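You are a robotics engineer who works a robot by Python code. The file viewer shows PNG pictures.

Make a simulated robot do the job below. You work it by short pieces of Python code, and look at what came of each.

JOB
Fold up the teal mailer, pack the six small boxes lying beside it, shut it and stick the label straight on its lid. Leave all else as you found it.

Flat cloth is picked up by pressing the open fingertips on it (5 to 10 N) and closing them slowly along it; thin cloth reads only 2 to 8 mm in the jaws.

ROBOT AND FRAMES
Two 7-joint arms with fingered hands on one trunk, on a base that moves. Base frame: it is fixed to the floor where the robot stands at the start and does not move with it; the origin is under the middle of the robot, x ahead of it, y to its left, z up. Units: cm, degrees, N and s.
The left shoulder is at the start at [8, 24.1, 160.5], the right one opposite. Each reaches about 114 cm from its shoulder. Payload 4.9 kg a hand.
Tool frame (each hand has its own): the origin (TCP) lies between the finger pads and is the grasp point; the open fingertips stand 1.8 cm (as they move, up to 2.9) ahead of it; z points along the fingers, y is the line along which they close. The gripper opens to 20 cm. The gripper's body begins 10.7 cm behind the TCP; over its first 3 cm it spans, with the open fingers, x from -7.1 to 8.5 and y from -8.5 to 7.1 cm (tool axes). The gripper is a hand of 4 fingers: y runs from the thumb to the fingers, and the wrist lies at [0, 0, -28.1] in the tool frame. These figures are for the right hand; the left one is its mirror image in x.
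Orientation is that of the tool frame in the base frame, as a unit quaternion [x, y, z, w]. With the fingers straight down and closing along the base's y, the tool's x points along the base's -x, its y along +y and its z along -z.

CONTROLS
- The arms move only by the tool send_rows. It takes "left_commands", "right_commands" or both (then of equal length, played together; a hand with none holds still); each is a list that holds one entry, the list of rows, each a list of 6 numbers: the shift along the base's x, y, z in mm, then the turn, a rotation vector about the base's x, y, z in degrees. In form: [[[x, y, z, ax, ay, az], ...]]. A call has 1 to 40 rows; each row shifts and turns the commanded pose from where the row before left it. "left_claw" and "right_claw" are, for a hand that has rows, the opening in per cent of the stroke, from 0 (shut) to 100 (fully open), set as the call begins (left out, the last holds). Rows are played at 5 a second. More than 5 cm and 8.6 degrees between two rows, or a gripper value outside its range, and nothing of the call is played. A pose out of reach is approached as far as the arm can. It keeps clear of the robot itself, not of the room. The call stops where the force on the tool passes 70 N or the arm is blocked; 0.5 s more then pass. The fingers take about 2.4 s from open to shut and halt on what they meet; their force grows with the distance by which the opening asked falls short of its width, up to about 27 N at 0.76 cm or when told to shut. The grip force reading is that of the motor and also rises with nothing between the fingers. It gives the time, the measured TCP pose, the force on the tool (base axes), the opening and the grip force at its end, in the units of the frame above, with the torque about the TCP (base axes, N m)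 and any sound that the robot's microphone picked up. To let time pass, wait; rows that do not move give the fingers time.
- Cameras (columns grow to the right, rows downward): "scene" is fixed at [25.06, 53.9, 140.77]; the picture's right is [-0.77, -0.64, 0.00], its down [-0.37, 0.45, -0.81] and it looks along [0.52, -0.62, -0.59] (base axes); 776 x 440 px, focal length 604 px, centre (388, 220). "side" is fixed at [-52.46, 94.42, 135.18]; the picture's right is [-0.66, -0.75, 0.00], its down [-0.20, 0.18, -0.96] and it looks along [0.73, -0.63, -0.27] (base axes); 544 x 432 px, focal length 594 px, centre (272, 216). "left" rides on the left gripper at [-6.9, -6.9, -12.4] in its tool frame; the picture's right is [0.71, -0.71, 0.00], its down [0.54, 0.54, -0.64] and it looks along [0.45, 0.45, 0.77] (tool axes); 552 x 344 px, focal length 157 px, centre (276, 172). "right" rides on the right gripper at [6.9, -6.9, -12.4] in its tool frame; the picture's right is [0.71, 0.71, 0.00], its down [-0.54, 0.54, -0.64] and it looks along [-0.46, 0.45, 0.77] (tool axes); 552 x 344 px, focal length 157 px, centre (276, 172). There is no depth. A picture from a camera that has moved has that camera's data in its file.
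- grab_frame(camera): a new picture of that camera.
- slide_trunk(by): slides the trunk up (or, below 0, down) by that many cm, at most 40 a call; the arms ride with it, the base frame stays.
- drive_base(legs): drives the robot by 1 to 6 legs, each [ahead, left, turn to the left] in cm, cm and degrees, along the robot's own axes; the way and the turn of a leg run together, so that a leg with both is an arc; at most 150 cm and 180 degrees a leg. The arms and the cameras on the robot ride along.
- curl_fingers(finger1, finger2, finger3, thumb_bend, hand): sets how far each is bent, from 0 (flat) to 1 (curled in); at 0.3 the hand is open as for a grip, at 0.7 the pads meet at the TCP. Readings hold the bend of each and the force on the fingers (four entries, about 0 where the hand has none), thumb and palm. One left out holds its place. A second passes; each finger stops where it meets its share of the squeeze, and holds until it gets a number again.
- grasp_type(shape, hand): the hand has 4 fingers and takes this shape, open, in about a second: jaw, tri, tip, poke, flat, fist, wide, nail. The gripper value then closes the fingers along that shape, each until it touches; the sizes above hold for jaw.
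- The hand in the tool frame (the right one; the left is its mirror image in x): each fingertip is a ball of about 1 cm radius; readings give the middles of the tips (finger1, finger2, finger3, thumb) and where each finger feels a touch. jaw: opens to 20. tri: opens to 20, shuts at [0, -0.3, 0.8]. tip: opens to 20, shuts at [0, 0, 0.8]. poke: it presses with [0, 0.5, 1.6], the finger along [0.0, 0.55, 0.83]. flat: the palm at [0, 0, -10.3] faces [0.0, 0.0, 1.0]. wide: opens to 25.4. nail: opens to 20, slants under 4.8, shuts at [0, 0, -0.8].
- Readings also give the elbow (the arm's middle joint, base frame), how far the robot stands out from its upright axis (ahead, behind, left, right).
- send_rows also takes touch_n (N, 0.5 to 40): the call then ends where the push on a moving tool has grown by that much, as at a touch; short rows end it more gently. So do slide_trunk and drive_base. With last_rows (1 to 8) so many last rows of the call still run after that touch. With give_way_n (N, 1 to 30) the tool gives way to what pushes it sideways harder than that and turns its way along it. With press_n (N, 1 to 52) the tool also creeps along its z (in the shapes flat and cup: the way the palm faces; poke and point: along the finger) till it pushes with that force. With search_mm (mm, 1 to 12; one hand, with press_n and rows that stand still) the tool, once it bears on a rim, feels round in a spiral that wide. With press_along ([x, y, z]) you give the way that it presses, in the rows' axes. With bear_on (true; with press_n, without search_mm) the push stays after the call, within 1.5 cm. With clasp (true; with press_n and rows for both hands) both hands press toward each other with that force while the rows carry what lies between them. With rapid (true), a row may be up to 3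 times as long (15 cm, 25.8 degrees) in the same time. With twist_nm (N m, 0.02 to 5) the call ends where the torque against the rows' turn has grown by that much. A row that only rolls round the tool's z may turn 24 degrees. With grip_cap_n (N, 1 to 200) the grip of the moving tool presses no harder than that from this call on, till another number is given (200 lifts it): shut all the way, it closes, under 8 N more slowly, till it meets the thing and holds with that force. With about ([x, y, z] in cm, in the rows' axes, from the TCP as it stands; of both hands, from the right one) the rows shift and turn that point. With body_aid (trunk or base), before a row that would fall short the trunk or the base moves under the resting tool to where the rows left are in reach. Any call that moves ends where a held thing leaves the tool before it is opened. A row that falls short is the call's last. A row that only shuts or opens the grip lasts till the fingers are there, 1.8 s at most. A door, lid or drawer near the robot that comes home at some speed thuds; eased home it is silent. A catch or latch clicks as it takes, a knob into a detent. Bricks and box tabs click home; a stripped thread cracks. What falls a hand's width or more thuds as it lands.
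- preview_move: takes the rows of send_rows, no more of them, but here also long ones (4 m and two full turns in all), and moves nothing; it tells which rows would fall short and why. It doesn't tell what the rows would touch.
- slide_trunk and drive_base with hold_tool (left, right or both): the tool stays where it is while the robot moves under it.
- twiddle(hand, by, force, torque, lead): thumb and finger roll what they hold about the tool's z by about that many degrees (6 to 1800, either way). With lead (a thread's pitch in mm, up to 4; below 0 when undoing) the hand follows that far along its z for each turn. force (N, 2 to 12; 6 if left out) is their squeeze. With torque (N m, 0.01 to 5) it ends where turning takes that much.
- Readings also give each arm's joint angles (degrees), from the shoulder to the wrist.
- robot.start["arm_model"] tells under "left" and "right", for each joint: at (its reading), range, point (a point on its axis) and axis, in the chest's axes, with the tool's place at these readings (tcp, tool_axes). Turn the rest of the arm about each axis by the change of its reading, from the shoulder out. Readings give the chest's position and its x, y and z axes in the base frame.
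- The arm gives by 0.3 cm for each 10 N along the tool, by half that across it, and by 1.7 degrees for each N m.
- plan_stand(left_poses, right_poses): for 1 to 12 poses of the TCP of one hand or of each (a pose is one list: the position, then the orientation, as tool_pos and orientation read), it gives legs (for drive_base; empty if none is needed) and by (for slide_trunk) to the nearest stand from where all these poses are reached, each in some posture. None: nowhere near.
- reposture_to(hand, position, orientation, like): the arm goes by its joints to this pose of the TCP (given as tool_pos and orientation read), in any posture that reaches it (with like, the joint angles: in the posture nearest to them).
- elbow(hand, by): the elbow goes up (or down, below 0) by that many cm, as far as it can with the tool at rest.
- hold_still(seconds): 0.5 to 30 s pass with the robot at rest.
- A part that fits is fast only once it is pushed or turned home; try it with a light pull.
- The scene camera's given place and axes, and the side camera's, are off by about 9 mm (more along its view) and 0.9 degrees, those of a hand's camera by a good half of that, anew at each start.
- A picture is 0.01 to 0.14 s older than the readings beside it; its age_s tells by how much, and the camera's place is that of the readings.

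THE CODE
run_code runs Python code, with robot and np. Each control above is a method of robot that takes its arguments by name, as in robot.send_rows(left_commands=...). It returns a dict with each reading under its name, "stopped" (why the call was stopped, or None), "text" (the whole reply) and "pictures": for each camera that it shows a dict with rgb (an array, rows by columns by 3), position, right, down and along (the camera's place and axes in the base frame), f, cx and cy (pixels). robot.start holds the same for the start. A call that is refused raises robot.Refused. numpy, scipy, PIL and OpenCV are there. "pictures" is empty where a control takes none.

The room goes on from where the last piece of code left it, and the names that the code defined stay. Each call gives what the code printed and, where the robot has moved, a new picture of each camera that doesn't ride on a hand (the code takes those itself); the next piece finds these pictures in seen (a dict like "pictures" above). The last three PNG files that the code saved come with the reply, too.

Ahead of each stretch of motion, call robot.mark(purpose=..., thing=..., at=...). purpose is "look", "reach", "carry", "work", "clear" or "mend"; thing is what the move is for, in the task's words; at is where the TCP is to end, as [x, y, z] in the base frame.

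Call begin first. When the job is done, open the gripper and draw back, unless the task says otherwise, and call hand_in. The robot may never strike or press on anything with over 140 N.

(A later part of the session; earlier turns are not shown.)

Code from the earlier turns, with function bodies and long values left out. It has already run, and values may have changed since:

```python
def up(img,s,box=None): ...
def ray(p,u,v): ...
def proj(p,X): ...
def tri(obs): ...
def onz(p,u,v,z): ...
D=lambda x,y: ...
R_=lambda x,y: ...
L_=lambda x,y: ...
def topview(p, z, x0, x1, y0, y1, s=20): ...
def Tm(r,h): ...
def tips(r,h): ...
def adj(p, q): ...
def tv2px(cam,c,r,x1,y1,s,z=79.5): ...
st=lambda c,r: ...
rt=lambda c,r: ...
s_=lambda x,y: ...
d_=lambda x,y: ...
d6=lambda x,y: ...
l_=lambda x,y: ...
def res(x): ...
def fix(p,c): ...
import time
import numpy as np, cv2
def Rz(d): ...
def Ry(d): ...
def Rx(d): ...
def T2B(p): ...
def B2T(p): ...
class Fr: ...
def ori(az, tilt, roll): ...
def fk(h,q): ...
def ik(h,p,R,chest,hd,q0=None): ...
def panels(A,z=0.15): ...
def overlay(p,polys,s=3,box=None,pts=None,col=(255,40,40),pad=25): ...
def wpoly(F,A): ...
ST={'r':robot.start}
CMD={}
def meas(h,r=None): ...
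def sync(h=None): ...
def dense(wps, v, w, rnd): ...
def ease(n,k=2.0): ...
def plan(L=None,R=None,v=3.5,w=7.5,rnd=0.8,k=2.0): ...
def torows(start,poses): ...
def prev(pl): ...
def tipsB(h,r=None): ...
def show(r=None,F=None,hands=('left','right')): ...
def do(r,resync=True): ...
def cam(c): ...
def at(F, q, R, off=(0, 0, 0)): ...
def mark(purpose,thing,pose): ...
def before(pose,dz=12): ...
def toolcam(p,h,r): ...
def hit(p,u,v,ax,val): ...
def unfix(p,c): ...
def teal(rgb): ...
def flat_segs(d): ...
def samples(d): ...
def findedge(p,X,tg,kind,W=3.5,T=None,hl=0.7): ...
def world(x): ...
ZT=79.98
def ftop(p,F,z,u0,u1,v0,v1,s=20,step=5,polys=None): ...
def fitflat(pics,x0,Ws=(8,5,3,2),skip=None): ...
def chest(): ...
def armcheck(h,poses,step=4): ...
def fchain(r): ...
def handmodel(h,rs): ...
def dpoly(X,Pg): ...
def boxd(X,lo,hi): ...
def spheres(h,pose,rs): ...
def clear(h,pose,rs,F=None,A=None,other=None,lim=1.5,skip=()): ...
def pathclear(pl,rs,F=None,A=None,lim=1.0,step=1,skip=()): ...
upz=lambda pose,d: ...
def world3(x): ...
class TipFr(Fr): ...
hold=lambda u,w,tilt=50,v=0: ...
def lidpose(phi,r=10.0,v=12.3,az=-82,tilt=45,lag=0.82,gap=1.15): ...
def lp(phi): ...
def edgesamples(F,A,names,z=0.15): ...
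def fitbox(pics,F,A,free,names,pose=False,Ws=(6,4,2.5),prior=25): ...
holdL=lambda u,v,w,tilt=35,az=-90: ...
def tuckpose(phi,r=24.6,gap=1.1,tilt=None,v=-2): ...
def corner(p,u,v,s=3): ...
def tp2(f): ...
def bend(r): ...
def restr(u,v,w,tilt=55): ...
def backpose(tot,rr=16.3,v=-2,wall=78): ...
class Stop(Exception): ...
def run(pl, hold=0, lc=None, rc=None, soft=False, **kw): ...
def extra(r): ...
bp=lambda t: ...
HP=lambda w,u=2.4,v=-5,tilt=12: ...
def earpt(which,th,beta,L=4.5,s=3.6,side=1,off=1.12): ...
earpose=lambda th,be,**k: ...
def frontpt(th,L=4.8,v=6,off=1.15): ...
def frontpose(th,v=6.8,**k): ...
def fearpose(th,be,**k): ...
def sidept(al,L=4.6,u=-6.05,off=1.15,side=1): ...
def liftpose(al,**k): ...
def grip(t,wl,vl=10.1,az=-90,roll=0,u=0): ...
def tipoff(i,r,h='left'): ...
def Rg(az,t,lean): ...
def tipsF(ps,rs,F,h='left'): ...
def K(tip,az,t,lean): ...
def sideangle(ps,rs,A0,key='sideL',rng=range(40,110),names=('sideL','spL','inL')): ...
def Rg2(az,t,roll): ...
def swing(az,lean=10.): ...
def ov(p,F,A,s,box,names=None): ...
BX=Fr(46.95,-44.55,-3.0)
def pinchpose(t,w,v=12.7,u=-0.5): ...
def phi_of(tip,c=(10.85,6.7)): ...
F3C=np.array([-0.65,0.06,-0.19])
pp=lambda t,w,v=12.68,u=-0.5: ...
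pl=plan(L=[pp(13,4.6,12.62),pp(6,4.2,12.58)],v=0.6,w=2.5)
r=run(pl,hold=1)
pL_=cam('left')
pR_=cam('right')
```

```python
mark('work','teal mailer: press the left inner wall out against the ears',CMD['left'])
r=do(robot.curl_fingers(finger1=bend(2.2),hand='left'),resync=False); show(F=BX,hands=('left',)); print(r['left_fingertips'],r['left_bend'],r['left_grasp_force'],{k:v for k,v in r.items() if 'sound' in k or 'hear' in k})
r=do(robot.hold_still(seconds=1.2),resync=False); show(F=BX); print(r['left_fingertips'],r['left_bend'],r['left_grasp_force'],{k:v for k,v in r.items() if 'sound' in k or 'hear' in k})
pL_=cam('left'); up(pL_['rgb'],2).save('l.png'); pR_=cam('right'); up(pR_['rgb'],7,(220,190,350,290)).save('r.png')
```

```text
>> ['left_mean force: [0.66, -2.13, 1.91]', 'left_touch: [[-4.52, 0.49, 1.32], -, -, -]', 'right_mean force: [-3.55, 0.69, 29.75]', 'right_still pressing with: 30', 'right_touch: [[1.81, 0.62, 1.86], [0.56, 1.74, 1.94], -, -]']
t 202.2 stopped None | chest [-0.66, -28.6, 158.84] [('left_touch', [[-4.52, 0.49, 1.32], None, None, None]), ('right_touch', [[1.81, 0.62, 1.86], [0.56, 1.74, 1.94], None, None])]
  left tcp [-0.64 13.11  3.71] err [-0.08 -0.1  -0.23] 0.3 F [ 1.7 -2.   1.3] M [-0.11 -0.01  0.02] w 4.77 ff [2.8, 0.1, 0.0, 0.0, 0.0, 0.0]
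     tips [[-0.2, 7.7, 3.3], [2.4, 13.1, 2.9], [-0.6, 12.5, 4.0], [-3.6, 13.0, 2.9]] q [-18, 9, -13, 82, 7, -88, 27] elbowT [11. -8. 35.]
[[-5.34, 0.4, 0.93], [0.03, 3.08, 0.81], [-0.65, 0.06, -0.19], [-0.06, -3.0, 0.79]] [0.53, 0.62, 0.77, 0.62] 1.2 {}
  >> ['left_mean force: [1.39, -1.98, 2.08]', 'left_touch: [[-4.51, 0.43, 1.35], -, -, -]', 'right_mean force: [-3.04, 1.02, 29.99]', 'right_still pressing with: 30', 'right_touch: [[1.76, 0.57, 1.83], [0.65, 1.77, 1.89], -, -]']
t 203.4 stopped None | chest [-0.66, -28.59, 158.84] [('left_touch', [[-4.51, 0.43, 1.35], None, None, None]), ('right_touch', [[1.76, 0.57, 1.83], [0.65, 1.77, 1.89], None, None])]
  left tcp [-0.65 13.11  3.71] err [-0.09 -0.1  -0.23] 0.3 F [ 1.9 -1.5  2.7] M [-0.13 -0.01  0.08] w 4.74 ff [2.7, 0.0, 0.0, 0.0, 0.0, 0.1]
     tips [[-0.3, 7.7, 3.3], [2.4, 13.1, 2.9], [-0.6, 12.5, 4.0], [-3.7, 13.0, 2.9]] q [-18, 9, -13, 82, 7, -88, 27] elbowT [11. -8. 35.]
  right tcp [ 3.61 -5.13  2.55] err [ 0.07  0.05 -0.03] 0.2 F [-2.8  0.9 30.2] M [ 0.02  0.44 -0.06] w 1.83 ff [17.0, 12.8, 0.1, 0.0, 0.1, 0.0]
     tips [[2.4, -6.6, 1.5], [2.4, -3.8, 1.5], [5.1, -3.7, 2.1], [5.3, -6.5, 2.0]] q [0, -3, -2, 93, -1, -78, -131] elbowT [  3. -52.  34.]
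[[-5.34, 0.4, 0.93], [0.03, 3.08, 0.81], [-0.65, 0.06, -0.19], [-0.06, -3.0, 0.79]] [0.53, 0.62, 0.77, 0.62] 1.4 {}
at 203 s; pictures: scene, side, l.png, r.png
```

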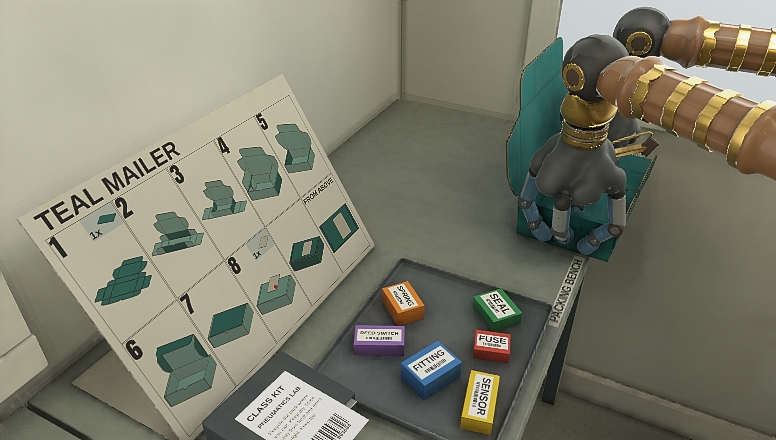

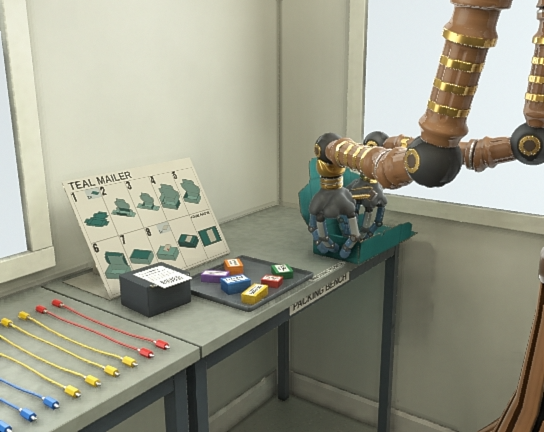

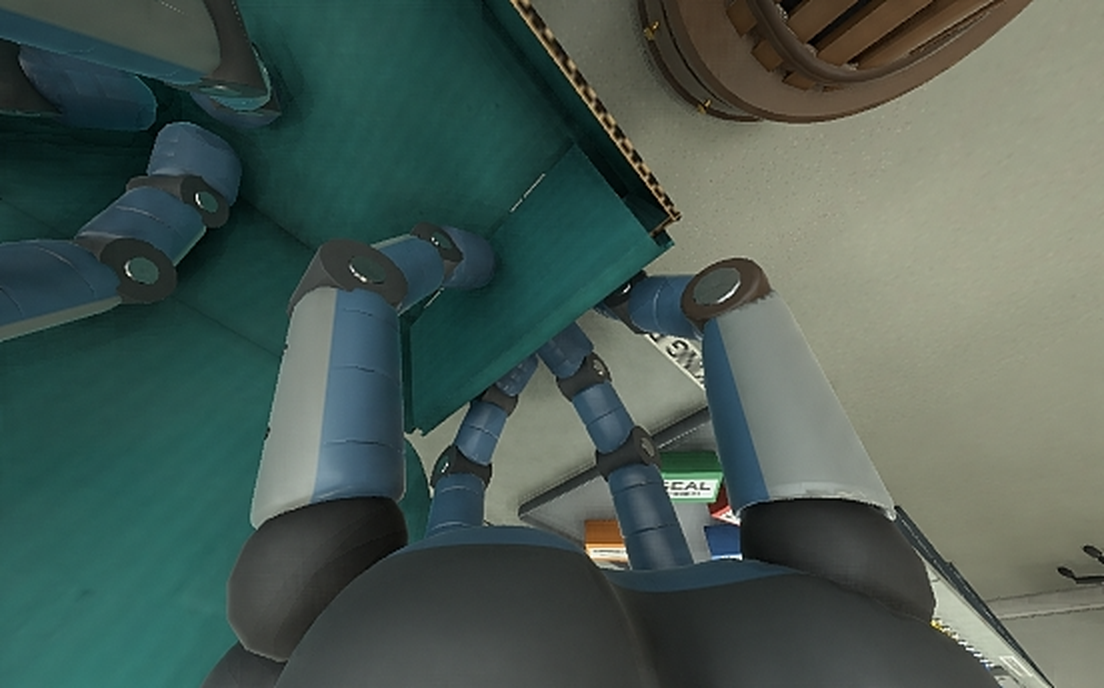

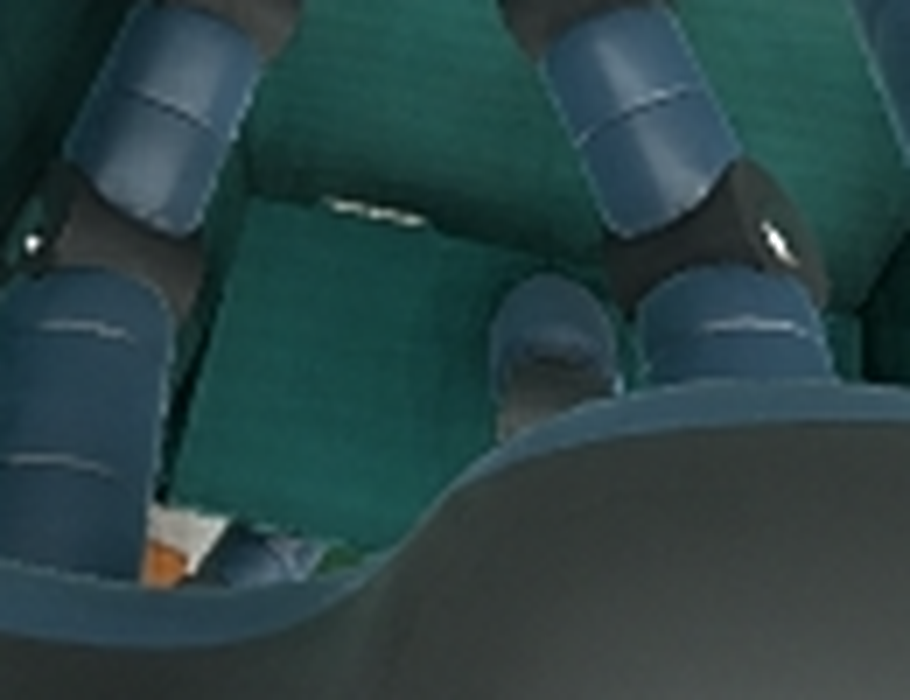

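```python
def snd(r): return [l for l in r['text'].split('\n') if any(w in l.lower() for w in ('sound','click','hear','thud','micro'))]
r=do(robot.curl_fingers(finger1=bend(2.0),finger3=0.81,hand='left'),resync=False); show(F=BX,hands=('left',)); print(r['left_fingertips'],r['left_bend'],r['left_grasp_force'],snd(r))
r=do(robot.hold_still(seconds=1.0),resync=False); show(F=BX); print(r['left_fingertips'],r['left_bend'],r['left_grasp_force'],snd(r))
pL_=cam('left'); up(pL_['rgb'],2).save('l.png'); pR_=cam('right'); up(pR_['rgb'],7,(220,190,350,290)).save('r.png')
```

```text
>> ['left_mean force: [1.11, -0.56, 1.42]', 'left_touch: [[-4.25, 0.22, 1.42], -, [-1.86, 0.0, -1.13], -]', 'right_mean force: [-3.12, 1.2, 29.81]', 'right_still pressing with: 30', 'right_touch: [[1.77, 0.69, 1.92], [0.63, 1.81, 1.86], -, [-0.88, -6.91, -4.15]]']
t 204.7 stopped None | chest [-0.66, -28.54, 158.84] [('left_touch', [[-4.25, 0.22, 1.42], None, [-1.86, 0.0, -1.13], None]), ('right_touch', [[1.77, 0.69, 1.92], [0.63, 1.81, 1.86], None, [-0.88, -6.91, -4.15]])]
  left tcp [-0.75 13.25  3.62] err [-0.19  0.04 -0.32] 0.2 F [-0.1  2.1 -0.3] M [-0.07  0.    0.03] w 4.4 ff [2.5, 0.1, 4.4, 0.0, 0.0, 0.0]
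     tips [[-0.6, 8.2, 2.9], [2.3, 13.2, 2.8], [-0.8, 12.3, 5.0], [-3.8, 13.1, 2.8]] q [-18, 9, -13, 82, 7, -88, 27] elbowT [11. -8. 35.]
[[-4.99, 0.19, 1.26], [0.03, 3.08, 0.81], [-1.1, -0.01, -1.32], [-0.06, -3.0, 0.79]] [0.53, 0.62, 0.81, 0.62] 3.8 []
  >> ['left_mean force: [0.23, 2.79, 0.02]', 'left_touch: [[-4.21, 0.28, 1.31], -, [-1.94, 0.02, -1.11], -]', 'right_mean force: [-3.13, 0.48, 29.76]', 'right_still pressing with: 30', 'right_touch: [[1.83, 0.54, 1.89], [0.62, 1.9, 1.92], -, [-0.83, -6.87, -4.22]]']
t 205.9 stopped None | chest [-0.64, -28.53, 158.84] [('left_touch', [[-4.21, 0.28, 1.31], None, [-1.94, 0.02, -1.11], None]), ('right_touch', [[1.83, 0.54, 1.89], [0.62, 1.9, 1.92], None, [-0.83, -6.87, -4.22]])]
  left tcp [-0.76 13.28  3.59] err [-0.2   0.07 -0.35] 0.2 F [0.5 3.3 0.1] M [-0.11  0.03  0.07] w 4.41 ff [2.3, 0.1, 4.6, 0.1, 0.1, 0.1]
     tips [[-0.6, 8.2, 2.8], [2.3, 13.2, 2.8], [-0.6, 12.1, 5.1], [-3.8, 13.1, 2.8]] q [-18, 9, -13, 82, 7, -88, 27] elbowT [11. -8. 35.]
  right tcp [ 3.61 -5.11  2.56] err [ 0.07  0.07 -0.02] 0.3 F [-2.8  0.7 29.2] M [-0.    0.36 -0.09] w 1.92 ff [17.8, 12.1, 0.1, 0.0, 0.5, 0.1]
     tips [[2.4, -6.6, 1.5], [2.4, -3.7, 1.5], [5.1, -3.6, 2.2], [5.2, -6.4, 2.1]] q [0, -3, -2, 93, -1, -78, -131] elbowT [  3. -52.  34.]
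[[-4.99, 0.19, 1.26], [0.03, 3.08, 0.81], [-1.29, 0.11, -1.35], [-0.06, -3.0, 0.79]] [0.53, 0.62, 0.82, 0.62] 3.3 []
at 206 s; pictures: scene, side, l.png, r.png
```

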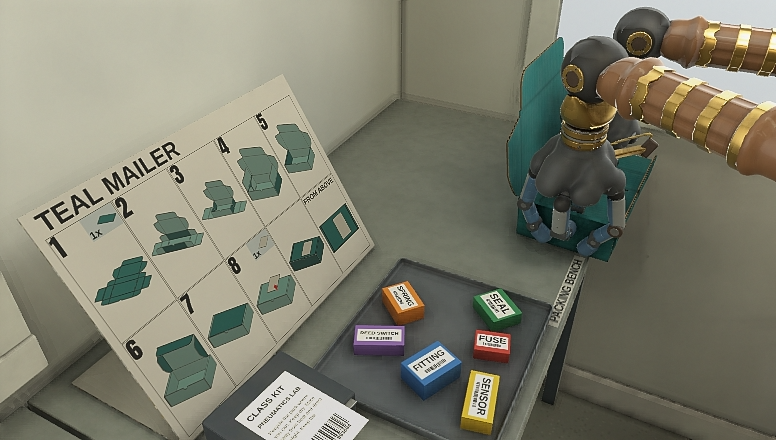

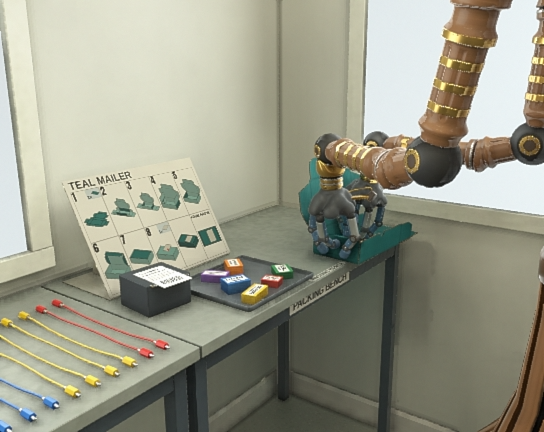

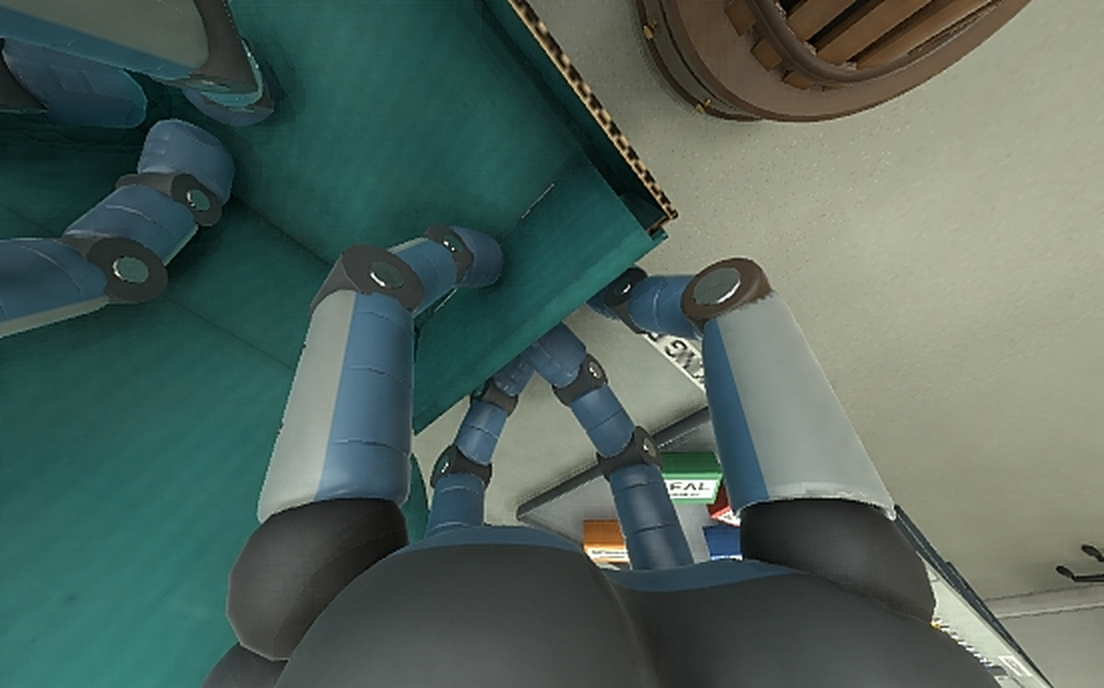

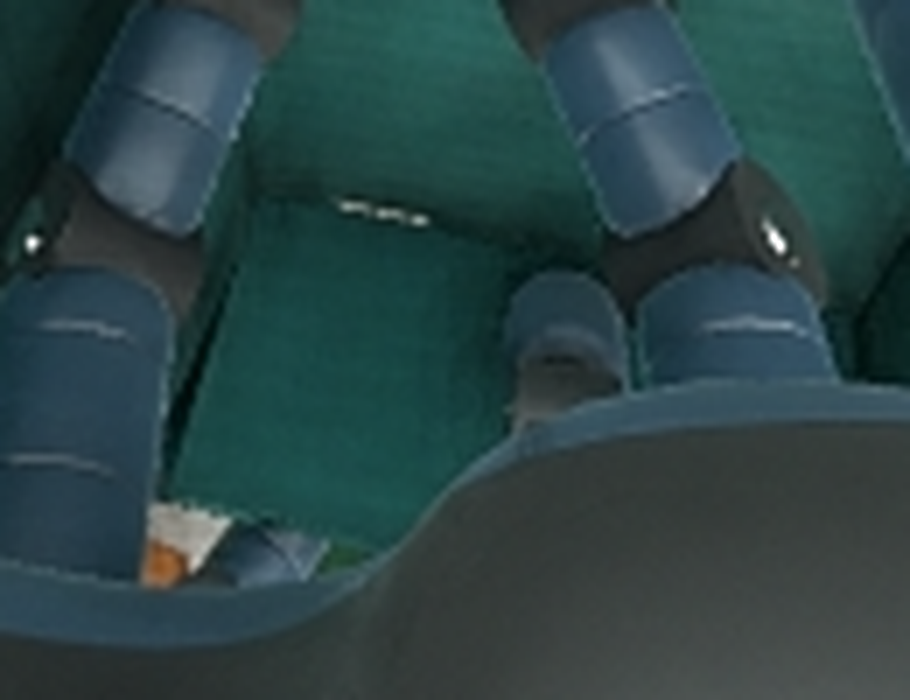

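```python
F3C=np.array(ST['r']['left_fingertips'][2]); sync('left')
pp=lambda t,w,v=12.68,u=-0.6: at(BX,[u,v,w],ori(-90,t,0),F3C)
way=[pp(-4,5.5,12.4),pp(-14,5.85,12.6)]
for ps in way: print([BX.inv(ps[0]+ps[1]@np.array(t)).round(1).tolist() for t in ST['r']['left_fingertips']],clear('left',ps,[5,3,1,3],BX,dict(back=86,lid=-3,front=84,sideL=90,spL=90,inL=88,earbL=90,earfL=90),other=(CMD['right'],[2]*4),lim=1.0))
armcheck('left',way,1)
pl=plan(L=way,v=0.5,w=2.2); prev(pl)
```

```text
[[-0.5, 8.9, 2.6], [2.4, 13.9, 3.4], [-0.6, 12.4, 5.5], [-3.7, 13.8, 3.5]] {'wingL': (0.9, 'f2mid'), 'sideL': (0.9, 'thmid'), 'spL': (0.9, 'thmid'), 'inL': (0.8, 'f1tip')}
[[-0.5, 9.6, 2.4], [2.4, 14.4, 4.1], [-0.6, 12.6, 5.8], [-3.7, 14.3, 4.1]] {'earbL': (1.0, 'f1tip'), 'wingL': (0.9, 'f2mid'), 'earfL': (0.5, 'f1tip'), 'sideL': (0.9, 'f1tip'), 'spL': (0.9, 'thmid'), 'inL': (0.1, 'f1tip'), 'otherhand': (1.8, 'body')}
l [ 47. -31.   4.] [-22.  12. -13.  79.  -1. -93.  32.] 0.0 elbow [13. -9. 36.] wrist [ 47. -33.  32.]
l [ 47. -30.   5.] [-28.  15. -12.  74.  -8. -97.  35.] 0.0 elbow [ 14. -11.  37.] wrist [ 47. -37.  32.]
l [ 47. -30.   5.] [-30.  15.  -9.  74.  -9. -97.  35.] 0.0 elbow [ 14. -12.  37.] wrist [ 47. -37.  32.]
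preview 11 rows: every row is in reach
left fingertips at the last pose, as now bent (base frame): [[53.3, -24.4, 82.6], [55.3, -19.3, 84.2], [52.7, -21.6, 86.0], [49.4, -20.2, 84.2]]
at 206 s; pictures: scene, side
```

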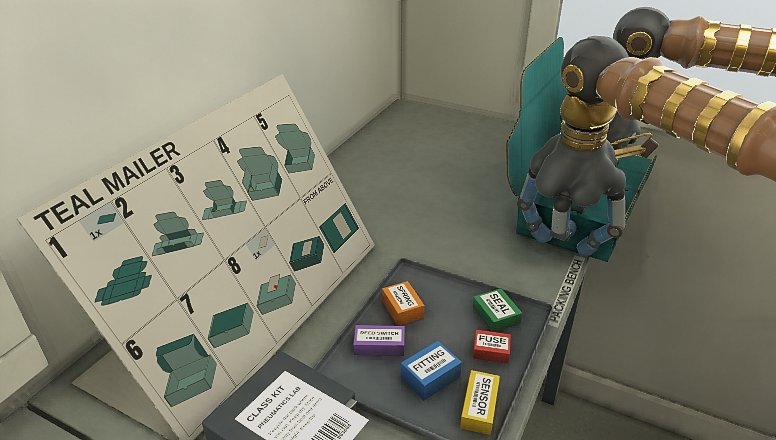

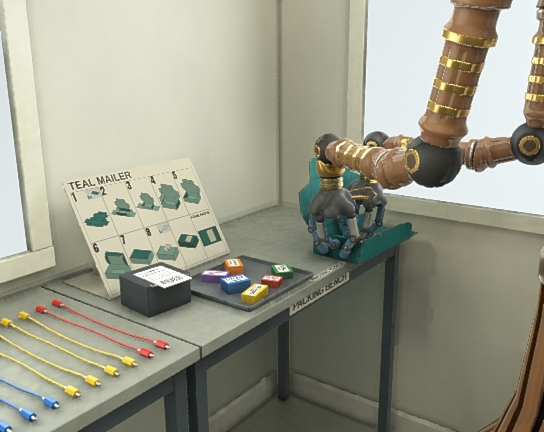

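```python
mark('work','teal mailer: press the left inner wall out against the ears',way[-1])
r=run(pl,hold=3); show(F=BX); print(r['left_fingertips'],r['left_bend'],r['left_grasp_force'],snd(r))
pL_=cam('left'); up(pL_['rgb'],2).save('l.png'); pR_=cam('right'); up(pR_['rgb'],7,(220,190,350,290)).save('r.png')
```

```text
>> ['left_touch: [[-4.51, 0.11, 1.59], -, [-1.97, -0.02, -1.27], -]', 'right_still pressing with: 30', 'right_touch: [[1.7, 0.58, 1.83], [0.62, 1.75, 1.93], -, [-0.81, -6.9, -4.2]]', 'stopped in row 10 (left hand): the held thing left the tool; the commanded pose is now the measured one']
  >> ['left_mean force: [1.61, -5.38, 4.92]', 'left_touch: [[-5.08, 0.09, 1.54], -, [-2.22, 0.0, -1.43], -]', 'right_mean force: [-3.31, 2.4, 30.57]', 'right_still pressing with: 30', 'right_touch: [[1.84, 0.65, 1.91], [0.58, 1.81, 1.94], -, [-0.83, -6.86, -4.2]]']
t 209.8 stopped None | chest [-0.87, -28.61, 158.77] [('left_touch', [[-5.08, 0.09, 1.54], None, [-2.22, 0.0, -1.43], None]), ('right_touch', [[1.84, 0.65, 1.91], [0.58, 1.81, 1.94], None, [-0.83, -6.86, -4.2]])]
  left tcp [-0.68 14.01  5.17] err [ 0.03 -0.16  0.32] 1.3 F [ 0.5 -5.8  4.9] M [-0.44 -0.    0.04] w 4.96 ff [8.8, 0.1, 2.5, 0.0, 0.0, 0.0]
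     tips [[-0.6, 8.7, 2.6], [2.4, 14.2, 4.4], [-0.7, 12.4, 6.0], [-3.7, 14.1, 4.4]] q [-23, 14, -18, 77, -6, -98, 36] elbowT [ 14. -10.  37.]
  right tcp [ 3.61 -5.12  2.57] err [ 0.07  0.06 -0.01] 0.2 F [-3.1  2.8 30.4] M [ 0.01  0.35 -0.08] w 1.93 ff [17.0, 13.2, 0.0, 0.0, 0.6, 0.0]
     tips [[2.4, -6.6, 1.5], [2.4, -3.8, 1.5], [5.1, -3.6, 2.2], [5.2, -6.5, 2.0]] q [0, -3, -2, 93, -1, -78, -131] elbowT [  3. -52.  34.]
[[-5.75, 0.06, 1.32], [0.03, 3.08, 0.81], [-1.38, 0.01, -1.2], [-0.06, -3.0, 0.79]] [0.5, 0.62, 0.81, 0.62] 5.5 []
at 210 s; pictures: scene, side, l.png, r.png
```

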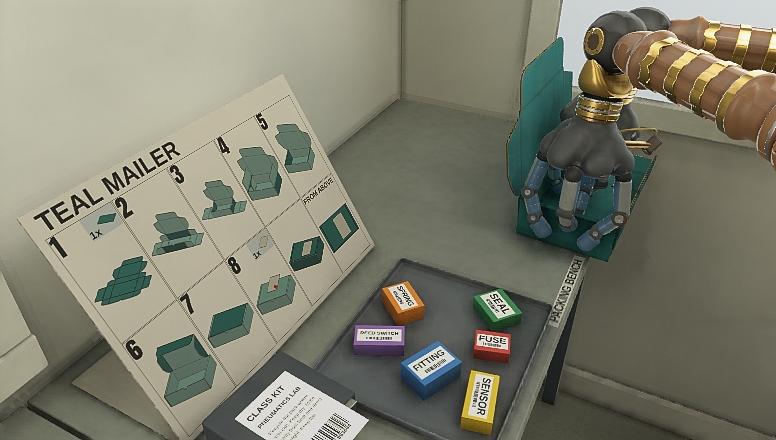

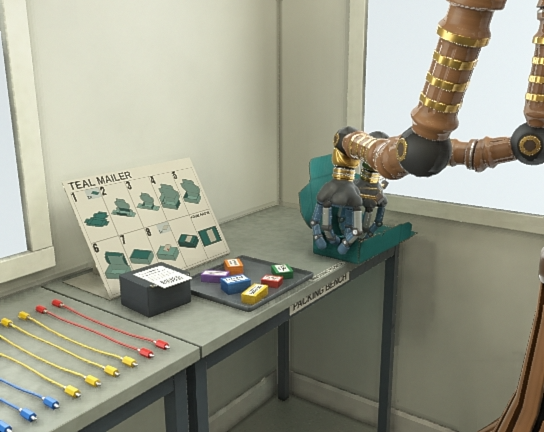

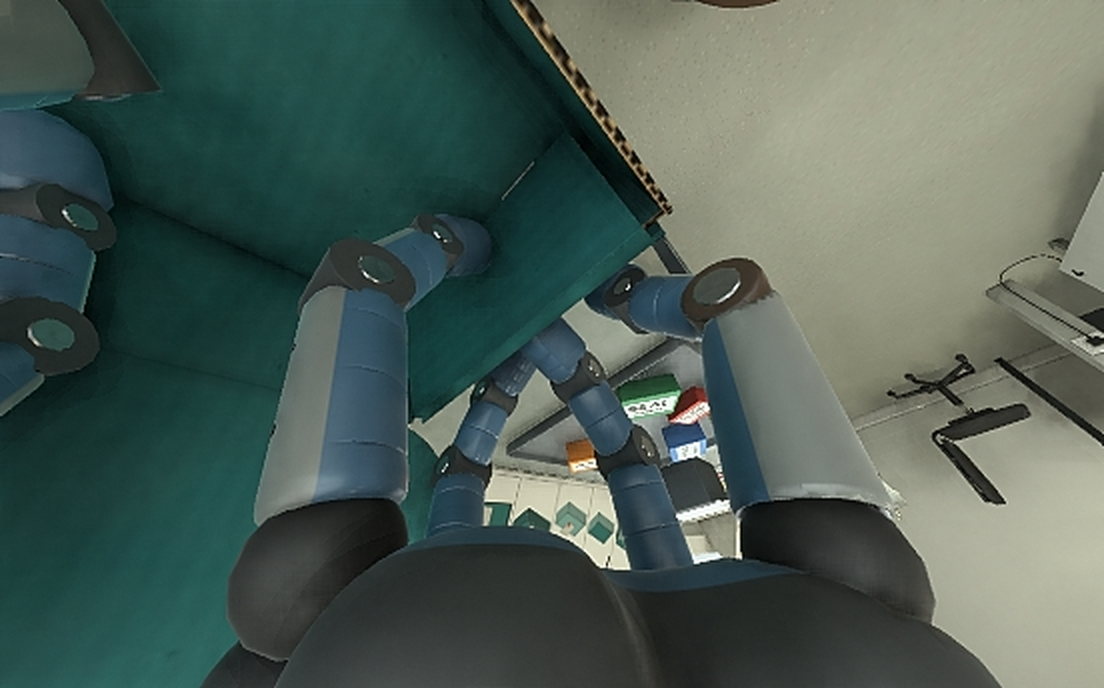

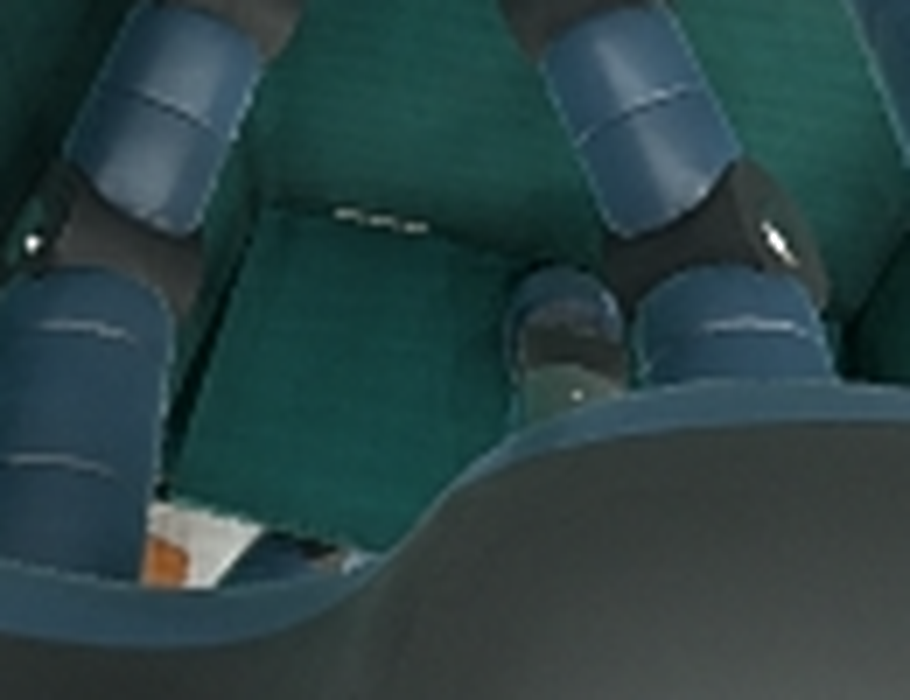

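```python
r=run(plan(L=[upz(CMD['left'],0.0) if False else (CMD['left'][0]+[0,0,0.35],CMD['left'][1])],v=0.2)); show(F=BX,hands=('left',)); print(r['left_fingertips'],snd(r))
r=do(robot.curl_fingers(finger1=bend(2.0),hand='left'),resync=False); show(F=BX,hands=('left',)); print(r['left_fingertips'],r['left_bend'],r['left_grasp_force'],snd(r))
pL_=cam('left'); up(pL_['rgb'],5,(180,50,380,230)).save('l.png'); pR_=cam('right'); up(pR_['rgb'],7,(220,190,350,290)).save('r.png')
```

```text
>> ['left_touch: [[-5.13, 0.14, 1.67], -, [-2.24, 0.04, -1.4], -]', 'right_still pressing with: 30', 'right_touch: [[1.8, 0.62, 1.83], [0.62, 1.84, 1.89], -, [-0.86, -6.95, -4.19]]']
t 210.7 stopped None | chest [-0.83, -28.6, 158.76] [('left_touch', [[-5.13, 0.14, 1.67], None, [-2.24, 0.04, -1.4], None]), ('right_touch', [[1.8, 0.62, 1.83], [0.62, 1.84, 1.89], None, [-0.86, -6.95, -4.19]])]
  left tcp [-0.71 14.02  5.22] err [-0.   -0.16  0.02] 1.0 F [ 0.3 -5.3  0. ] M [-0.24 -0.04 -0.01] w 5.03 ff [6.6, 0.1, 1.4, 0.0, 0.0, 0.0]
     tips [[-0.6, 8.7, 2.6], [2.4, 14.2, 4.5], [-0.7, 12.4, 6.1], [-3.7, 14.1, 4.4]] q [-23, 14, -18, 77, -7, -98, 36] elbowT [ 14. -10.  37.]
[[-5.75, 0.06, 1.32], [0.03, 3.08, 0.81], [-1.38, 0.01, -1.2], [-0.06, -3.0, 0.79]] []
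  >> ['left_mean force: [1.74, -6.24, -0.03]', 'left_touch: [[-4.9, 0.16, 1.74], -, -, -]', 'right_mean force: [-3.51, 2.56, 30.45]', 'right_still pressing with: 30', 'right_touch: [[1.79, 0.58, 1.91], [0.56, 1.82, 1.96], -, [-0.83, -6.96, -4.23]]']
t 211.8 stopped None | chest [-0.82, -28.62, 158.76] [('left_touch', [[-4.9, 0.16, 1.74], None, None, None]), ('right_touch', [[1.79, 0.58, 1.91], [0.56, 1.82, 1.96], None, [-0.83, -6.96, -4.23]])]
  left tcp [-0.56 13.94  5.29] err [ 0.15 -0.23  0.09] 0.8 F [ 1.5 -6.5 -0.5] M [-0.18 -0.02  0.03] w 4.96 ff [6.6, 0.1, 0.0, 0.0, 0.0, 0.0]
     tips [[-0.4, 8.9, 2.7], [2.5, 14.2, 4.5], [-0.6, 12.6, 6.3], [-3.6, 14.1, 4.5]] q [-23, 15, -18, 76, -7, -98, 36] elbowT [ 14. -11.  37.]
[[-5.56, 0.15, 1.34], [0.03, 3.08, 0.81], [-1.06, -0.04, -1.27], [-0.06, -3.0, 0.79]] [0.51, 0.62, 0.81, 0.62] 3.0 []
at 212 s; pictures: scene, side, l.png, r.png
```

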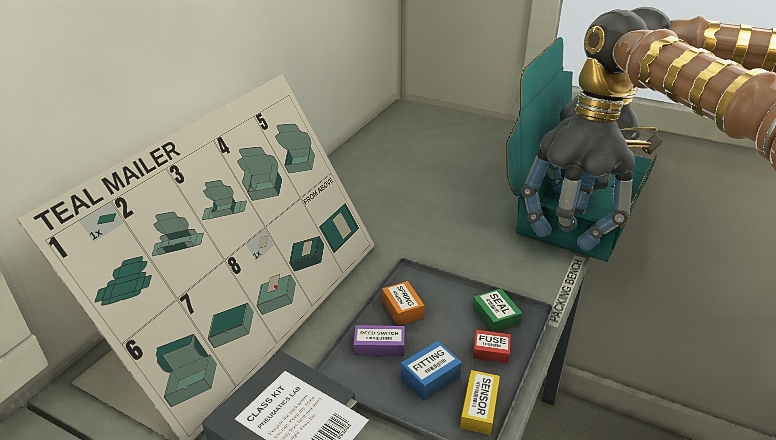

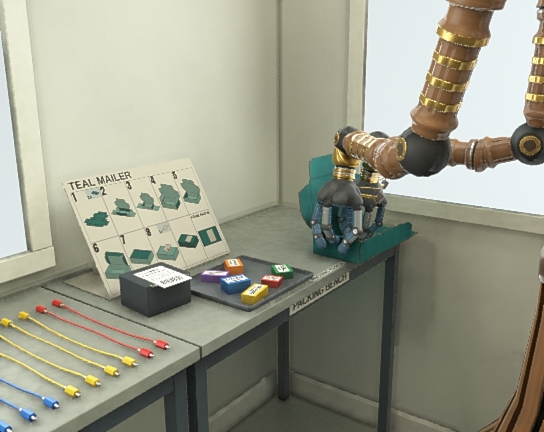

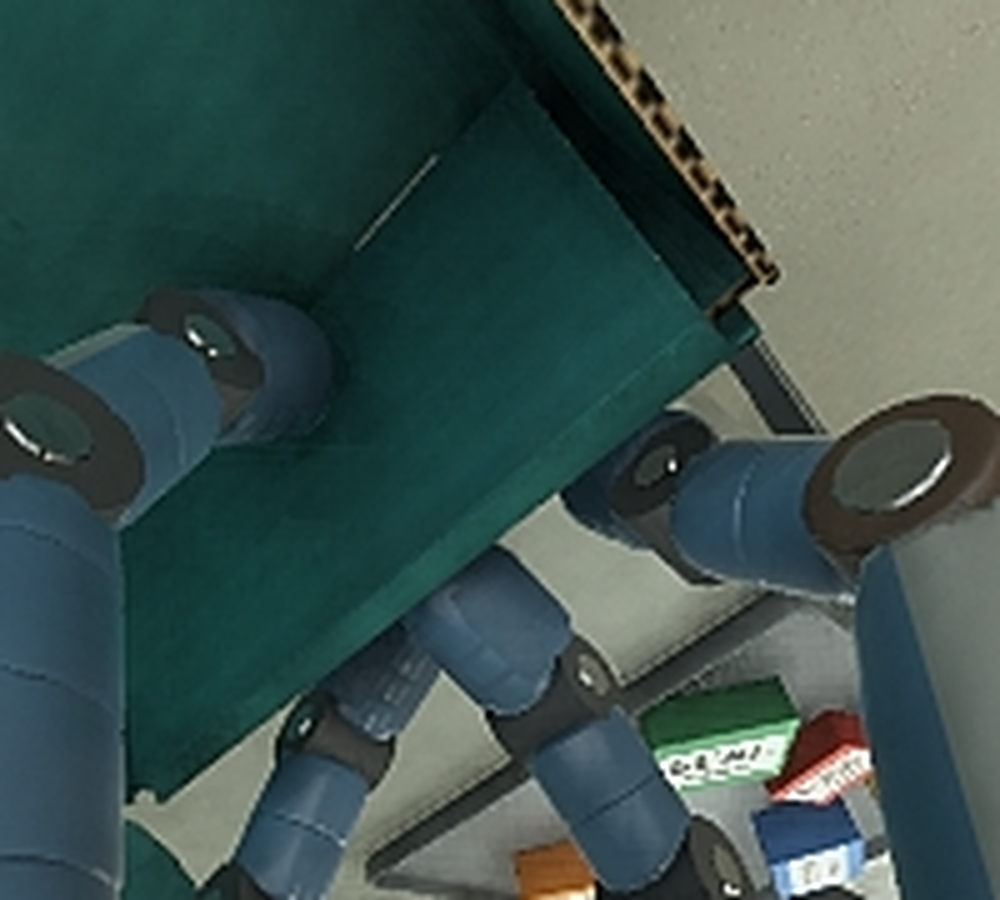

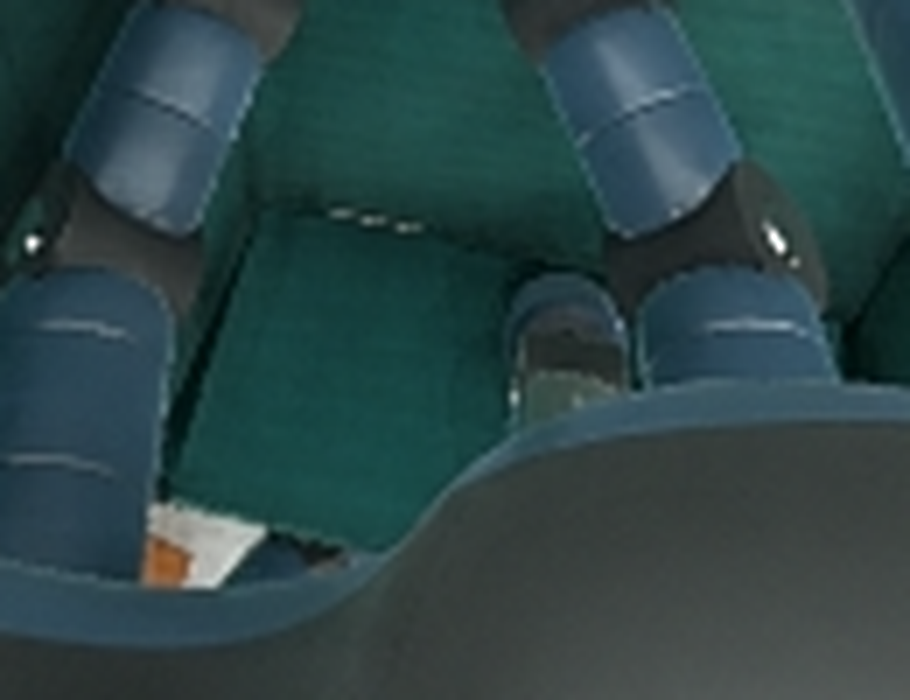

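```python
def onF(p,px,py,w,F=None):
    F=F or BX; return F.inv(onz(p,px,py,ZT+w))
for nm,(x,y) in {'tab end a':(357,249),'tab end b':(437,157),'inner corner':(517,80)}.items():
    print(nm,[onF(pL_,180+x/5-0.5,50+y/5-0.5,w).round(2) for w in (0.3,0.6)])
for nm,(x,y) in {'spine inner front':(705,318),'spine outer front':(735,347),'outer corner':(757,335),'front wall end':(775,275)}.items():
    print(nm,[onF(pL_,180+x/5-0.5,50+y/5-0.5,w).round(2) for w in (6.5,6.8)])
for nm,(x,y) in {'tab a':(333,213),'tab b':(420,229),'corner':(262,207)}.items():
    print('R',nm,[onF(pR_,220+x/7-0.5,190+y/7-0.5,w).round(2) for w in (0.3,0.6)])
# slots on the right side as a reference
up(pR_['rgb'],4,(230,60,440,130)).save('r.png'); ov(pR_,BX,dict(back=86,lid=-3,front=84,sideL=90,spL=90,inL=78,earbL=90,earfL=90),2,(0,0,552,344),['base','inL','front','back']).save('s.png')
```

```text
tab end a [array([-2.45,  9.14,  0.3 ]), array([-2.55,  9.04,  0.6 ])]
tab end b [array([-4.69,  9.17,  0.3 ]), array([-4.74,  9.06,  0.6 ])]
inner corner [array([-6.5 ,  9.35,  0.3 ]), array([-6.52,  9.24,  0.6 ])]
spine inner front [array([-6.81, 11.04,  6.5 ]), array([-6.83, 10.81,  6.8 ])]
spine outer front [array([-6.86, 11.77,  6.5 ]), array([-6.88, 11.51,  6.8 ])]
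outer corner [array([-7.17, 11.85,  6.5 ]), array([-7.18, 11.59,  6.8 ])]
front wall end [array([-7.76, 11.24,  6.5 ]), array([-7.75, 11.  ,  6.8 ])]
R tab a [array([5.41, 9.12, 0.3 ]), array([5.33, 8.63, 0.6 ])]
R tab b [array([3.24, 9.07, 0.3 ]), array([3.21, 8.58, 0.6 ])]
R corner [array([7.23, 9.48, 0.3 ]), array([7.11, 8.98, 0.6 ])]
at 212 s; pictures: r.png, s.png
```

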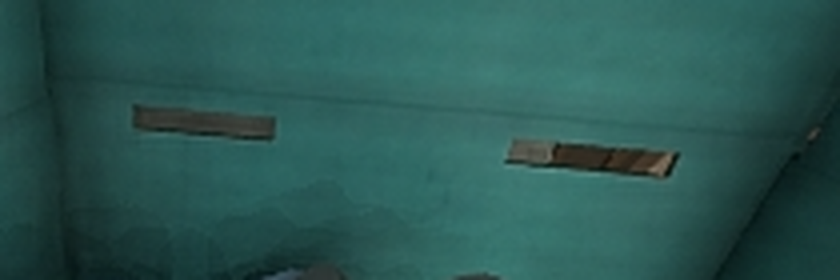

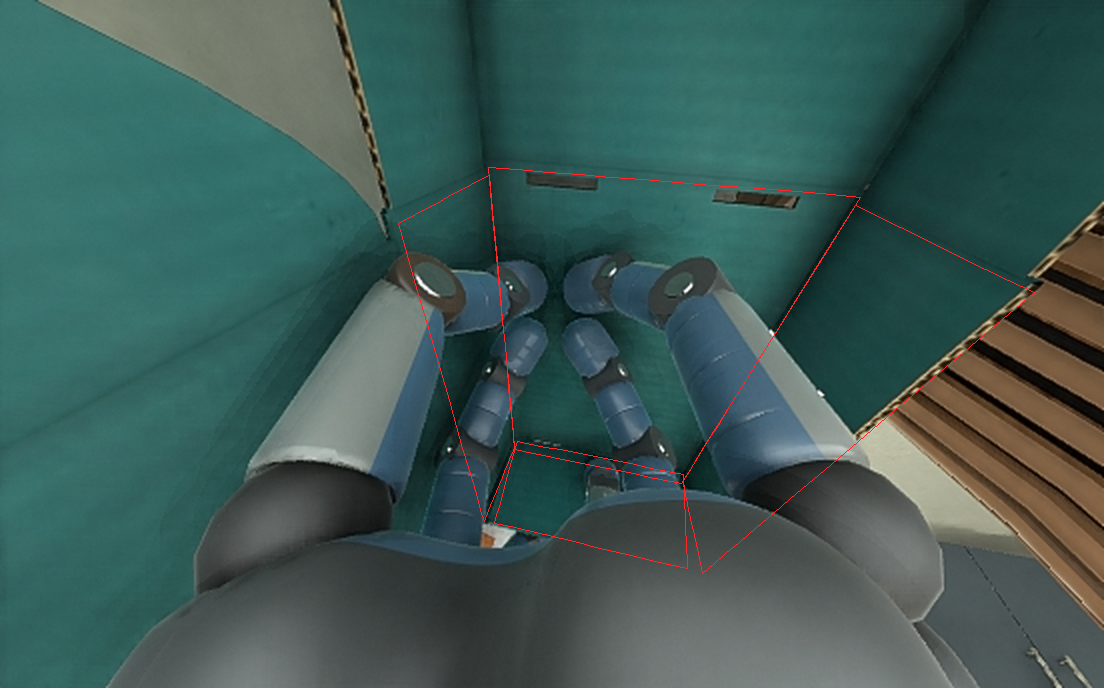

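```python
c=CMD['left']; f3=BX.inv(c[0]+c[1]@F3C); print(f3.round(2))
tgt=pp(-18,f3[2]+0.15,f3[1]+0.6)
print(clear('left',tgt,[5,3,1,3],BX,dict(back=86,lid=-3,front=84,sideL=90,spL=90,inL=88,earbL=90,earfL=90),other=(CMD['right'],[2]*4),lim=0.5))
r=run(plan(L=[tgt],v=0.2,w=1.0),hold=2); show(F=BX); print(r['left_fingertips'],snd(r))
pL_=cam('left'); up(pL_['rgb'],5,(180,50,380,230)).save('l.png'); pR_=cam('right'); up(pR_['rgb'],7,(220,190,350,290)).save('r.png')
```

```text
[-0.6 12.6  6.2]
{'earbL': (0.4, 'f1tip'), 'earfL': (-0.3, 'f1tip'), 'sideL': (0.0, 'f1tip'), 'inL': (-0.7, 'f1tip'), 'otherhand': (1.6, 'body')}
  >> ['left_mean force: [2.52, -12.27, 3.01]', 'left_touch: [[-5.47, 0.18, 1.74], -, -, -]', 'right_mean force: [-3.0, 3.94, 31.09]', 'right_still pressing with: 30', 'right_touch: [[1.8, 0.66, 1.96], [0.62, 1.84, 1.95], -, -]']
t 213.6 stopped None | chest [-0.84, -28.88, 158.7] [('left_touch', [[-5.47, 0.18, 1.74], None, None, None]), ('right_touch', [[1.8, 0.66, 1.96], [0.62, 1.84, 1.95], None, None])]
  left tcp [-0.73 14.39  5.69] err [-0.02 -0.46  0.23] 1.1 F [  1.8 -12.7   3.5] M [-0.55 -0.01  0.02] w 5.41 ff [12.9, 0.1, 0.0, 0.0, 0.0, 0.1]
     tips [[-0.5, 9.0, 2.6], [2.4, 14.6, 4.9], [-0.8, 12.9, 6.5], [-3.7, 14.6, 4.9]] q [-24, 16, -18, 75, -9, -100, 37] elbowT [ 15. -11.  37.]
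  right tcp [ 3.63 -5.12  2.6 ] err [0.09 0.07 0.02] 0.5 F [-1.9  3.7 30.6] M [ 0.05  0.49 -0.04] w 1.84 ff [17.1, 14.2, 0.0, 0.0, 0.0, 0.1]
     tips [[2.4, -6.6, 1.6], [2.4, -3.7, 1.5], [5.1, -3.6, 2.2], [5.2, -6.4, 2.0]] q [0, -3, -2, 93, -1, -78, -131] elbowT [  3. -51.  34.]
[[-6.1, 0.22, 1.39], [0.03, 3.08, 0.81], [-1.18, -0.06, -1.23], [-0.06, -3.0, 0.79]] []
at 214 s; pictures: scene, side, l.png, r.png
```

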